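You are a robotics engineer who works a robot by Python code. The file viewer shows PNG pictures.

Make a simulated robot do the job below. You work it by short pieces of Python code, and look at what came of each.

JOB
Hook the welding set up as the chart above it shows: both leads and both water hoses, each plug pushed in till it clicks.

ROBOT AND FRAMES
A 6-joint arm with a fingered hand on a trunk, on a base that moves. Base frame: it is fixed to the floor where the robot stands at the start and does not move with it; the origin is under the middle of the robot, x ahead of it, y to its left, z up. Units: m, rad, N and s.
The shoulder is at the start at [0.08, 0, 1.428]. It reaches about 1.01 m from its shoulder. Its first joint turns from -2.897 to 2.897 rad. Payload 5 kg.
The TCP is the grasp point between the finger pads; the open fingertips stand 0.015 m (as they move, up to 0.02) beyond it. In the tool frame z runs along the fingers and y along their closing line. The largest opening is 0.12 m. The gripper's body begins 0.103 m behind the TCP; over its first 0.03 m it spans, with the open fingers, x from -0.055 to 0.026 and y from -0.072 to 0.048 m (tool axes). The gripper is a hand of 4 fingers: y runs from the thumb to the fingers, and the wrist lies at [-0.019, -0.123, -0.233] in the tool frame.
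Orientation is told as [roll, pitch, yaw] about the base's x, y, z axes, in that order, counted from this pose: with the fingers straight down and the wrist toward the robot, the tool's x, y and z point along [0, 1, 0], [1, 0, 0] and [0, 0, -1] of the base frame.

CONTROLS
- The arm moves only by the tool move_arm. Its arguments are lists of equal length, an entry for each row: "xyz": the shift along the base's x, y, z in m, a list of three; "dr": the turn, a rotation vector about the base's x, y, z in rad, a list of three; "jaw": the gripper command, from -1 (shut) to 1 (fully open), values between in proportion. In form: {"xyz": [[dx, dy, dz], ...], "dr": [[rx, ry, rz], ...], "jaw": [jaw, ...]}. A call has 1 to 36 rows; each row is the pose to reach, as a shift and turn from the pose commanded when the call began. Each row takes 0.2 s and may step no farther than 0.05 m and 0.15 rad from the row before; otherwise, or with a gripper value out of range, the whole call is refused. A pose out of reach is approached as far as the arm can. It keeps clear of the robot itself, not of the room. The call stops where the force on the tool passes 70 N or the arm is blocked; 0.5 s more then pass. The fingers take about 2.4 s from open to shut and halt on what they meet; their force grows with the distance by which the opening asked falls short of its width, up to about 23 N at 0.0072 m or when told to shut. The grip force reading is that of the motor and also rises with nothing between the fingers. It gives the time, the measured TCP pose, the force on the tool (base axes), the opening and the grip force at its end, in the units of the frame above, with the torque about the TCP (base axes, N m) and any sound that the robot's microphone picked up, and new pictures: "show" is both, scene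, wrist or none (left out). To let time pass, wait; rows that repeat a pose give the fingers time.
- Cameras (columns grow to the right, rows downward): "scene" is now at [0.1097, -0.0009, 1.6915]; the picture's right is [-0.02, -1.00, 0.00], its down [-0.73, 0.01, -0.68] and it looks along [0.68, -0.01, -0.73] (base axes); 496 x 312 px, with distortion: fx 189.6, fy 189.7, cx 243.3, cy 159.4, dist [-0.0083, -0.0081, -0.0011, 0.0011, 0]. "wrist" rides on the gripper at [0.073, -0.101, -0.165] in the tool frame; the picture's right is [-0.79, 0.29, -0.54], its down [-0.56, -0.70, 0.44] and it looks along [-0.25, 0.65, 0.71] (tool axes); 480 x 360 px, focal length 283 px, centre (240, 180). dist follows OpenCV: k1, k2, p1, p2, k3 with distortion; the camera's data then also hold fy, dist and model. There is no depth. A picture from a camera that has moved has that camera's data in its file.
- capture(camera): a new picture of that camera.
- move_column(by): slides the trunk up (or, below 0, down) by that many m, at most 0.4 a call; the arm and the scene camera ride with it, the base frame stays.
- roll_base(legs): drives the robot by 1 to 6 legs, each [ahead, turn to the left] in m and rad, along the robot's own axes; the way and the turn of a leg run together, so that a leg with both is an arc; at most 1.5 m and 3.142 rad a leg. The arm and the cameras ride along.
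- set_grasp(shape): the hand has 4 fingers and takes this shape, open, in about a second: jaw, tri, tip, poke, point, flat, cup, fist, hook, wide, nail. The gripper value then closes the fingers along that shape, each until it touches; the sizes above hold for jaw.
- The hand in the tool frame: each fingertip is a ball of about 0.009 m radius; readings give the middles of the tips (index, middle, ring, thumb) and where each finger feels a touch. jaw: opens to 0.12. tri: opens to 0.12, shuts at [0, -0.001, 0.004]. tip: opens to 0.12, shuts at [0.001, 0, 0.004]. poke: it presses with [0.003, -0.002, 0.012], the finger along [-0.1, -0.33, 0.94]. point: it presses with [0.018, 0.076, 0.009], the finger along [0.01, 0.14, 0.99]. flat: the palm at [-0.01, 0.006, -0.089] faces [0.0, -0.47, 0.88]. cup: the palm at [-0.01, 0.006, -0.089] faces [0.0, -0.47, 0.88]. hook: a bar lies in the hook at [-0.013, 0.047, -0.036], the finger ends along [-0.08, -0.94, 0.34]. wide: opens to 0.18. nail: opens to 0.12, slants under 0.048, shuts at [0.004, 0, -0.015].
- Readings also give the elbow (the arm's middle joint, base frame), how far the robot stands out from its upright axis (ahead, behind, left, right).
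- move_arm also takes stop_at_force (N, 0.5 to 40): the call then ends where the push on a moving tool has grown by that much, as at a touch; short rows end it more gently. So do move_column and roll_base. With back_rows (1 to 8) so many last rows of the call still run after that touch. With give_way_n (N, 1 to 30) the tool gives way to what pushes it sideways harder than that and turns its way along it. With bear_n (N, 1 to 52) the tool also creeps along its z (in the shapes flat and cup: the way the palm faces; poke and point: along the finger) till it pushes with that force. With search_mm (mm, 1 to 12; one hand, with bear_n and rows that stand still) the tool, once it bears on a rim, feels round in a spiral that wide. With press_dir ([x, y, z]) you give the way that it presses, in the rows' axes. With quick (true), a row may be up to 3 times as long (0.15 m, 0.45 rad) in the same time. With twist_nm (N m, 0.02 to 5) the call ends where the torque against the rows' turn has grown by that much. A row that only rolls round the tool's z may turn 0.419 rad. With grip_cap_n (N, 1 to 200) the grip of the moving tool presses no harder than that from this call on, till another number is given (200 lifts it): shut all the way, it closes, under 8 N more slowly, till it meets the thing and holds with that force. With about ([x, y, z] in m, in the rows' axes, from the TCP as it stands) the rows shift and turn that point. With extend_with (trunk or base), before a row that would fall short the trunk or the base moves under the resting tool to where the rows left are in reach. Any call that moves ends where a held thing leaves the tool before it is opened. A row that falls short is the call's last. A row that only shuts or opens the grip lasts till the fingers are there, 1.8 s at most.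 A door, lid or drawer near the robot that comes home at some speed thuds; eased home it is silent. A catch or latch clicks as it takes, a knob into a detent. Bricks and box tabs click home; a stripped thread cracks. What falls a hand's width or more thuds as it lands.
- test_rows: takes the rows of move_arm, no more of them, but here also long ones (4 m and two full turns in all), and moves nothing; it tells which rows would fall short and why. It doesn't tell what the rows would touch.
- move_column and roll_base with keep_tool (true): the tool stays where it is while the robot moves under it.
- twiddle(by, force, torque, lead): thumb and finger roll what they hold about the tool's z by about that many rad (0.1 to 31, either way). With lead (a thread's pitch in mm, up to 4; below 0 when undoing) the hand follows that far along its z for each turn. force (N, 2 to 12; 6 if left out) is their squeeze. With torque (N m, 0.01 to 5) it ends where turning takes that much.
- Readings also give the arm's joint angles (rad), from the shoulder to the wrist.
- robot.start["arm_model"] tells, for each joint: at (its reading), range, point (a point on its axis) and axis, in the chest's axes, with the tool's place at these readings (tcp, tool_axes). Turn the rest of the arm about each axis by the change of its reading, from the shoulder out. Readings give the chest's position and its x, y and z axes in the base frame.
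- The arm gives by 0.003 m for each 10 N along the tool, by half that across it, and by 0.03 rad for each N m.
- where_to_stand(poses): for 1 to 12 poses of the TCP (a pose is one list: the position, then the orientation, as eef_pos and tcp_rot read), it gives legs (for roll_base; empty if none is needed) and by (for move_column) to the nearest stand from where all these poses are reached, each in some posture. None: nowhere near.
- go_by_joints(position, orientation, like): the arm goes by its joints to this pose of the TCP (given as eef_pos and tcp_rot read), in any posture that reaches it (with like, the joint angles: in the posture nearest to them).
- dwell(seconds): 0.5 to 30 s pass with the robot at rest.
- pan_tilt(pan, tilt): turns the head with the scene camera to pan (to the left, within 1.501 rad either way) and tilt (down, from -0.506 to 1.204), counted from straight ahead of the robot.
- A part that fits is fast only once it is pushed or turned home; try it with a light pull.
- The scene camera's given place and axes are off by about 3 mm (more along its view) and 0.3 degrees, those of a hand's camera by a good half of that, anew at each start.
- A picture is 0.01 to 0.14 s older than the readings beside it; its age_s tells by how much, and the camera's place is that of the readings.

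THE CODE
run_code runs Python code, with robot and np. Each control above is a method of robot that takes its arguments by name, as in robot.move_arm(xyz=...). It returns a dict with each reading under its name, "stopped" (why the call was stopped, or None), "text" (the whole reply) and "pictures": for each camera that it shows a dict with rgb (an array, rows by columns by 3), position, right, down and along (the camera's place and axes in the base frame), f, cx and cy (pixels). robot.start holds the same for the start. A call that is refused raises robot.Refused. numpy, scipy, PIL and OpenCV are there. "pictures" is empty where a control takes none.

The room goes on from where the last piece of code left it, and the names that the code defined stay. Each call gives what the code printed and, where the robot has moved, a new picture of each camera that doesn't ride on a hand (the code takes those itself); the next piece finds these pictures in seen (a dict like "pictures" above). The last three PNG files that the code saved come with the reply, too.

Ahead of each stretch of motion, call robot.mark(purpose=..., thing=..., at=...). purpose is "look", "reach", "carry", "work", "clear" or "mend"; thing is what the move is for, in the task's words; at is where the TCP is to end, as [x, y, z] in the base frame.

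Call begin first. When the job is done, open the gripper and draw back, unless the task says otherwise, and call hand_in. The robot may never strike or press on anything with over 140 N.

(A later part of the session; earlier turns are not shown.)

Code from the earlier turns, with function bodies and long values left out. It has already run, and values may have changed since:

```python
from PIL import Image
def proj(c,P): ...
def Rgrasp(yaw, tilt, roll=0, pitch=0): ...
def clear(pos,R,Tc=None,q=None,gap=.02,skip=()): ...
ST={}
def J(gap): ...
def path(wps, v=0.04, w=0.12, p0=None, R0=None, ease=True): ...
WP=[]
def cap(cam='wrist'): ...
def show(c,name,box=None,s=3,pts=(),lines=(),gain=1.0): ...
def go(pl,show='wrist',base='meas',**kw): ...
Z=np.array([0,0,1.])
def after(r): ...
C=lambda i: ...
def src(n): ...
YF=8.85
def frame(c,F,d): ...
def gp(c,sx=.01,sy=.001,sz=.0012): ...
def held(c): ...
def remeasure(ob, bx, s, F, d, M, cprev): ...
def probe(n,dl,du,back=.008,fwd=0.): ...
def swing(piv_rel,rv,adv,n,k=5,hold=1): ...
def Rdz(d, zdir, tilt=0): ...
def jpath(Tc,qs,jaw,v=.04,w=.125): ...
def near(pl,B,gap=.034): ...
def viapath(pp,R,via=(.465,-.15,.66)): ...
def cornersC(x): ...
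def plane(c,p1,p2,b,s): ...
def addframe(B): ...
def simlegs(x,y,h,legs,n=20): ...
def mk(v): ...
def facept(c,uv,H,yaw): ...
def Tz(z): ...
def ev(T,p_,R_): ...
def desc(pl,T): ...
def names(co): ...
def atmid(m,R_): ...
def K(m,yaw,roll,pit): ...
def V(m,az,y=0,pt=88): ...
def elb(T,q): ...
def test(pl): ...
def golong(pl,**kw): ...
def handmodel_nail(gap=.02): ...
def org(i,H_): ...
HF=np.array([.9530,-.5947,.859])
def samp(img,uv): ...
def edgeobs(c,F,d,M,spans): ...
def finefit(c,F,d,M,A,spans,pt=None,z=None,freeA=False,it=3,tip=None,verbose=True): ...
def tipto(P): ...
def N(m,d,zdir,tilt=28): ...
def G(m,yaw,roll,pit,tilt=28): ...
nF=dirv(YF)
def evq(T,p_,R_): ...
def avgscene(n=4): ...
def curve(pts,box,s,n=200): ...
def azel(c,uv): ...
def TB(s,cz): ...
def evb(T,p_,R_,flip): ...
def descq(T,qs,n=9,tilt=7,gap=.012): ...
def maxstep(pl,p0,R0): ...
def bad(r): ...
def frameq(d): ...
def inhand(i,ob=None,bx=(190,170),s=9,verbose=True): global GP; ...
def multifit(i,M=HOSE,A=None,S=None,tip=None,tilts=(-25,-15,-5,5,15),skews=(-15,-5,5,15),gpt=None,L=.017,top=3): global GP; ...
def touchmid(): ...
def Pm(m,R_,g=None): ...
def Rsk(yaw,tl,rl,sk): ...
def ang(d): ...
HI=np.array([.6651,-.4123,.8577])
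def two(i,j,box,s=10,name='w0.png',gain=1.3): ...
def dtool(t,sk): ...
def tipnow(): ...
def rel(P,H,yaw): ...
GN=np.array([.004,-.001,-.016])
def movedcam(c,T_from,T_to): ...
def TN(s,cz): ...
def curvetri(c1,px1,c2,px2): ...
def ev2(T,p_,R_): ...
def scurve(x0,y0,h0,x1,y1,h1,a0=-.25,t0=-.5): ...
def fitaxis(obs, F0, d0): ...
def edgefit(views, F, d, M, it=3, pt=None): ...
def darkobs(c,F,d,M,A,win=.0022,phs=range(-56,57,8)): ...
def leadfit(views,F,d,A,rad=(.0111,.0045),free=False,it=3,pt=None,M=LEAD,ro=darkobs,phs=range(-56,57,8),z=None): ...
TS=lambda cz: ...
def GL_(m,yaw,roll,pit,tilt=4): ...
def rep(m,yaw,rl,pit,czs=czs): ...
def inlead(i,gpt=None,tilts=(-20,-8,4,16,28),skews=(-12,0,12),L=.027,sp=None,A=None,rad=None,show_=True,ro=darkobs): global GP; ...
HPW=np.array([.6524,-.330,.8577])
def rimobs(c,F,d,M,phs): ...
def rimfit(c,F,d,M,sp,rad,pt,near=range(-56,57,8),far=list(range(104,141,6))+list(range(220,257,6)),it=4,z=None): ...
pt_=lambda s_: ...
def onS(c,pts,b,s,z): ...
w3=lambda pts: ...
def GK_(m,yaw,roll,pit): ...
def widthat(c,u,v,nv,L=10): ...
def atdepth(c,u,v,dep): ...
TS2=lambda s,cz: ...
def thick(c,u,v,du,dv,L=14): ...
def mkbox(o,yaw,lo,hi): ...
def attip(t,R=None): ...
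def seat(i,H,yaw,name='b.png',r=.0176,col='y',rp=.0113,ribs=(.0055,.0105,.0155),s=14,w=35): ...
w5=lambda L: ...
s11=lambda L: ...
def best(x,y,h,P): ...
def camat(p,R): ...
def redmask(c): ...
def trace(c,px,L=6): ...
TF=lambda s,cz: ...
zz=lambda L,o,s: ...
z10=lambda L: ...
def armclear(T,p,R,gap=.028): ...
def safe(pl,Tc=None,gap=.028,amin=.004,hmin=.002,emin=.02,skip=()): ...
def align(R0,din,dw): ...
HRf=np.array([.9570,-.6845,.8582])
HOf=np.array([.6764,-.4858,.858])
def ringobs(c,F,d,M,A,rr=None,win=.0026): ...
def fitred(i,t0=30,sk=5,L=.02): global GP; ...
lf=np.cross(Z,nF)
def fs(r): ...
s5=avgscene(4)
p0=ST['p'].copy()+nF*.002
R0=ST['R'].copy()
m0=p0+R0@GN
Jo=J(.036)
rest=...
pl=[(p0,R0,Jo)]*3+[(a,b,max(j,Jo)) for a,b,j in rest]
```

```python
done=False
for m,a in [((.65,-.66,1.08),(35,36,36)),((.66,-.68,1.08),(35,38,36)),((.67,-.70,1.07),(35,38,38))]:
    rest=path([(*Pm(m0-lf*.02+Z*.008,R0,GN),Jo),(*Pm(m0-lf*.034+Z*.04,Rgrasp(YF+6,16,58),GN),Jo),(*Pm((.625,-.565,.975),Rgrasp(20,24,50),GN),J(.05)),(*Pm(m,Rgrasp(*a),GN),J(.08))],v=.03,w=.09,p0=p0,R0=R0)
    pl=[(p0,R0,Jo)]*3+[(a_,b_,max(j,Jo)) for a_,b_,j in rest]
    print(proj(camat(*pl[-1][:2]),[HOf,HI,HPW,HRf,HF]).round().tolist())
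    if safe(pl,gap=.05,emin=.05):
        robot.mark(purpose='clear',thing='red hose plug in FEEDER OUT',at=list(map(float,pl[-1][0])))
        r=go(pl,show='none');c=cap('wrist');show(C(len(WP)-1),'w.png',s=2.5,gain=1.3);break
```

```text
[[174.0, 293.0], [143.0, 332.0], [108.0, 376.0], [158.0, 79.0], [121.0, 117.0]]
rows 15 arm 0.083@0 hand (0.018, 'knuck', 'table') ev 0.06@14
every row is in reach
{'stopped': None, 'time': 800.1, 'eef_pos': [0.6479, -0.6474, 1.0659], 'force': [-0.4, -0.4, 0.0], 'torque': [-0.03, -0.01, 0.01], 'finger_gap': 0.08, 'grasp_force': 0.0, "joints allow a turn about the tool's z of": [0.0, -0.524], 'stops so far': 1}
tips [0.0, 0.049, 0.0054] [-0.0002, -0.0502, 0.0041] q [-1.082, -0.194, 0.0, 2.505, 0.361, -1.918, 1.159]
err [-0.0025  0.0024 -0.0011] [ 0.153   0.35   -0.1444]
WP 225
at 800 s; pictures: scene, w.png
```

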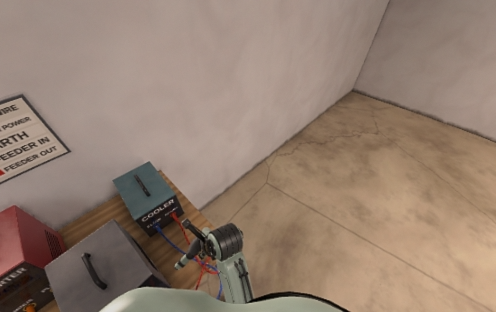

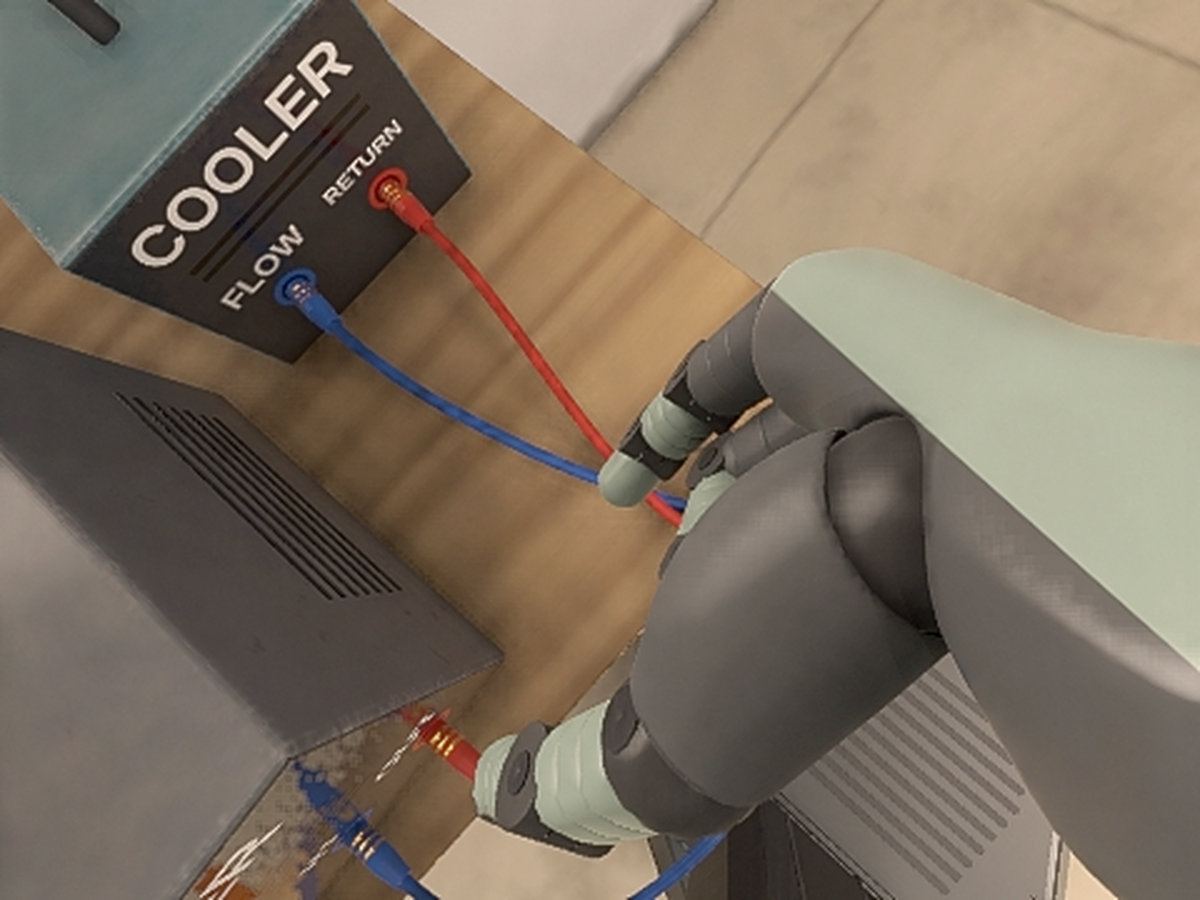

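```python
robot.mark(purpose='look',thing='the hooked-up welding set',at=list(map(float,ST['p'])))
r=robot.pan_tilt(pan=1.5,tilt=.72);after(r)
s5=avgscene(6);show(s5,'b.png',box=(20,40,330,312),s=4,gain=1.2)
c=cap('wrist');c=C(len(WP)-1)
a=Image.fromarray(c['rgb']).crop((95,55,185,145)).resize((720,720),Image.LANCZOS);b=Image.fromarray(c['rgb']).crop((105,270,195,360)).resize((720,720),Image.LANCZOS)
im=Image.new('RGB',(1440,720));im.paste(a,(0,0));im.paste(b,(720,0));im.save('a.png')
```

```text
{'stopped': None, 'time': 801.6, 'eef_pos': [0.6482, -0.6478, 1.0657], 'force': [-0.8, -0.2, -0.4], 'torque': [0.02, -0.01, 0.03], 'finger_gap': 0.079, 'grasp_force': 0.0, 'stops so far': 1}
tips [0.0, 0.049, 0.0054] [-0.0014, -0.0501, 0.0031] q [-1.08, -0.192, 0.0, 2.505, 0.361, -1.918, 1.159]
WP 226
at 802 s; pictures: scene, b.png, a.png
```

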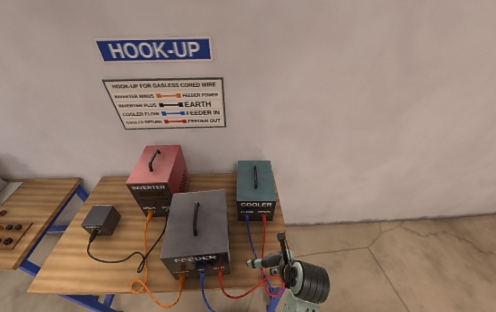

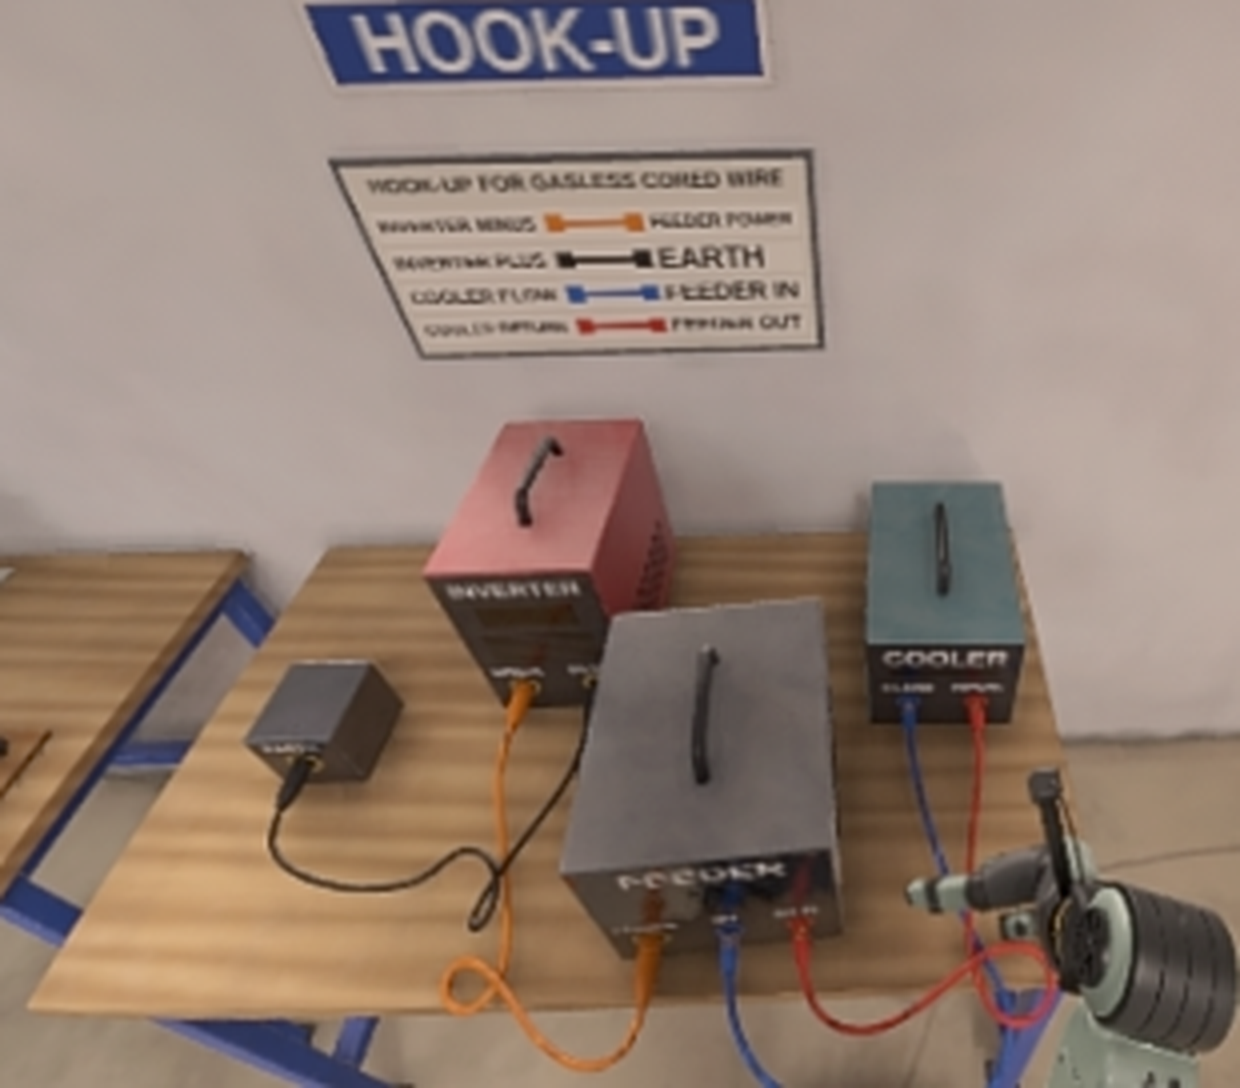

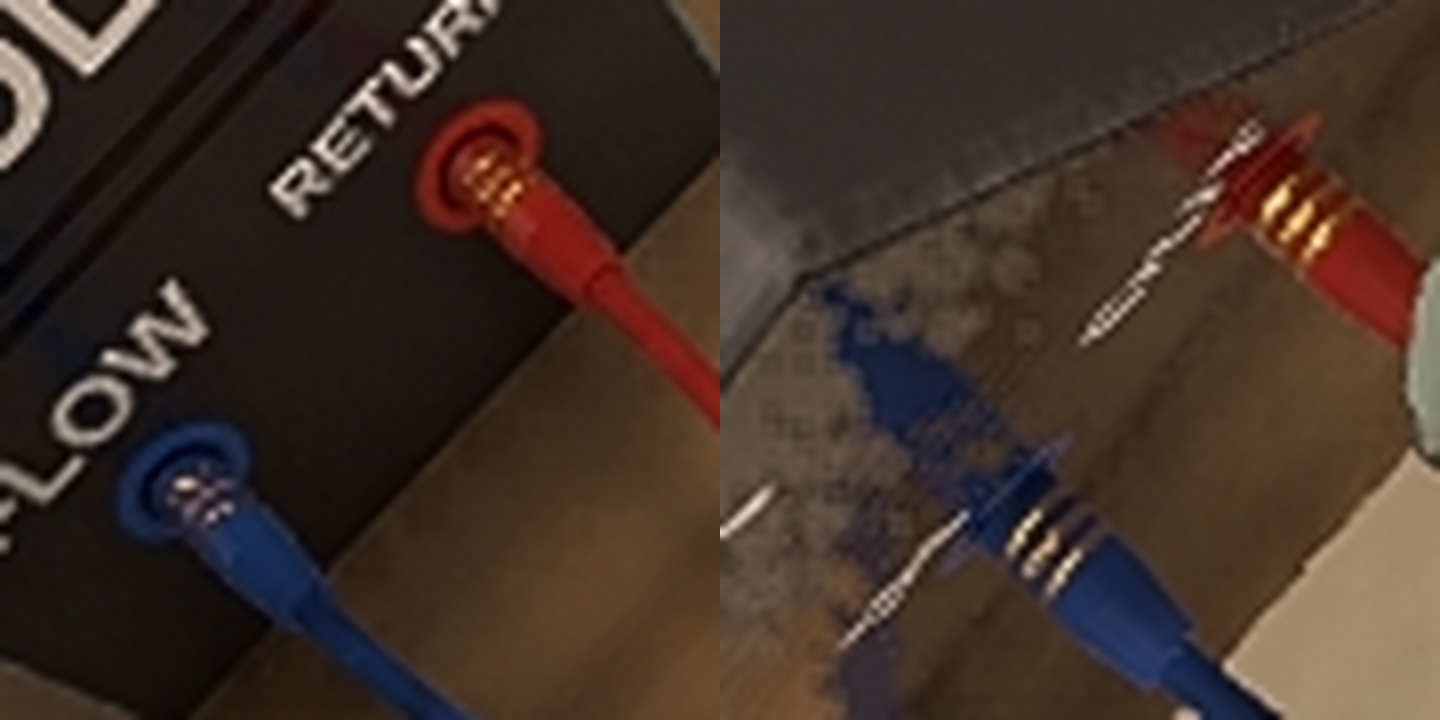

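Request:
hand_in()

```text
Handed in.
```

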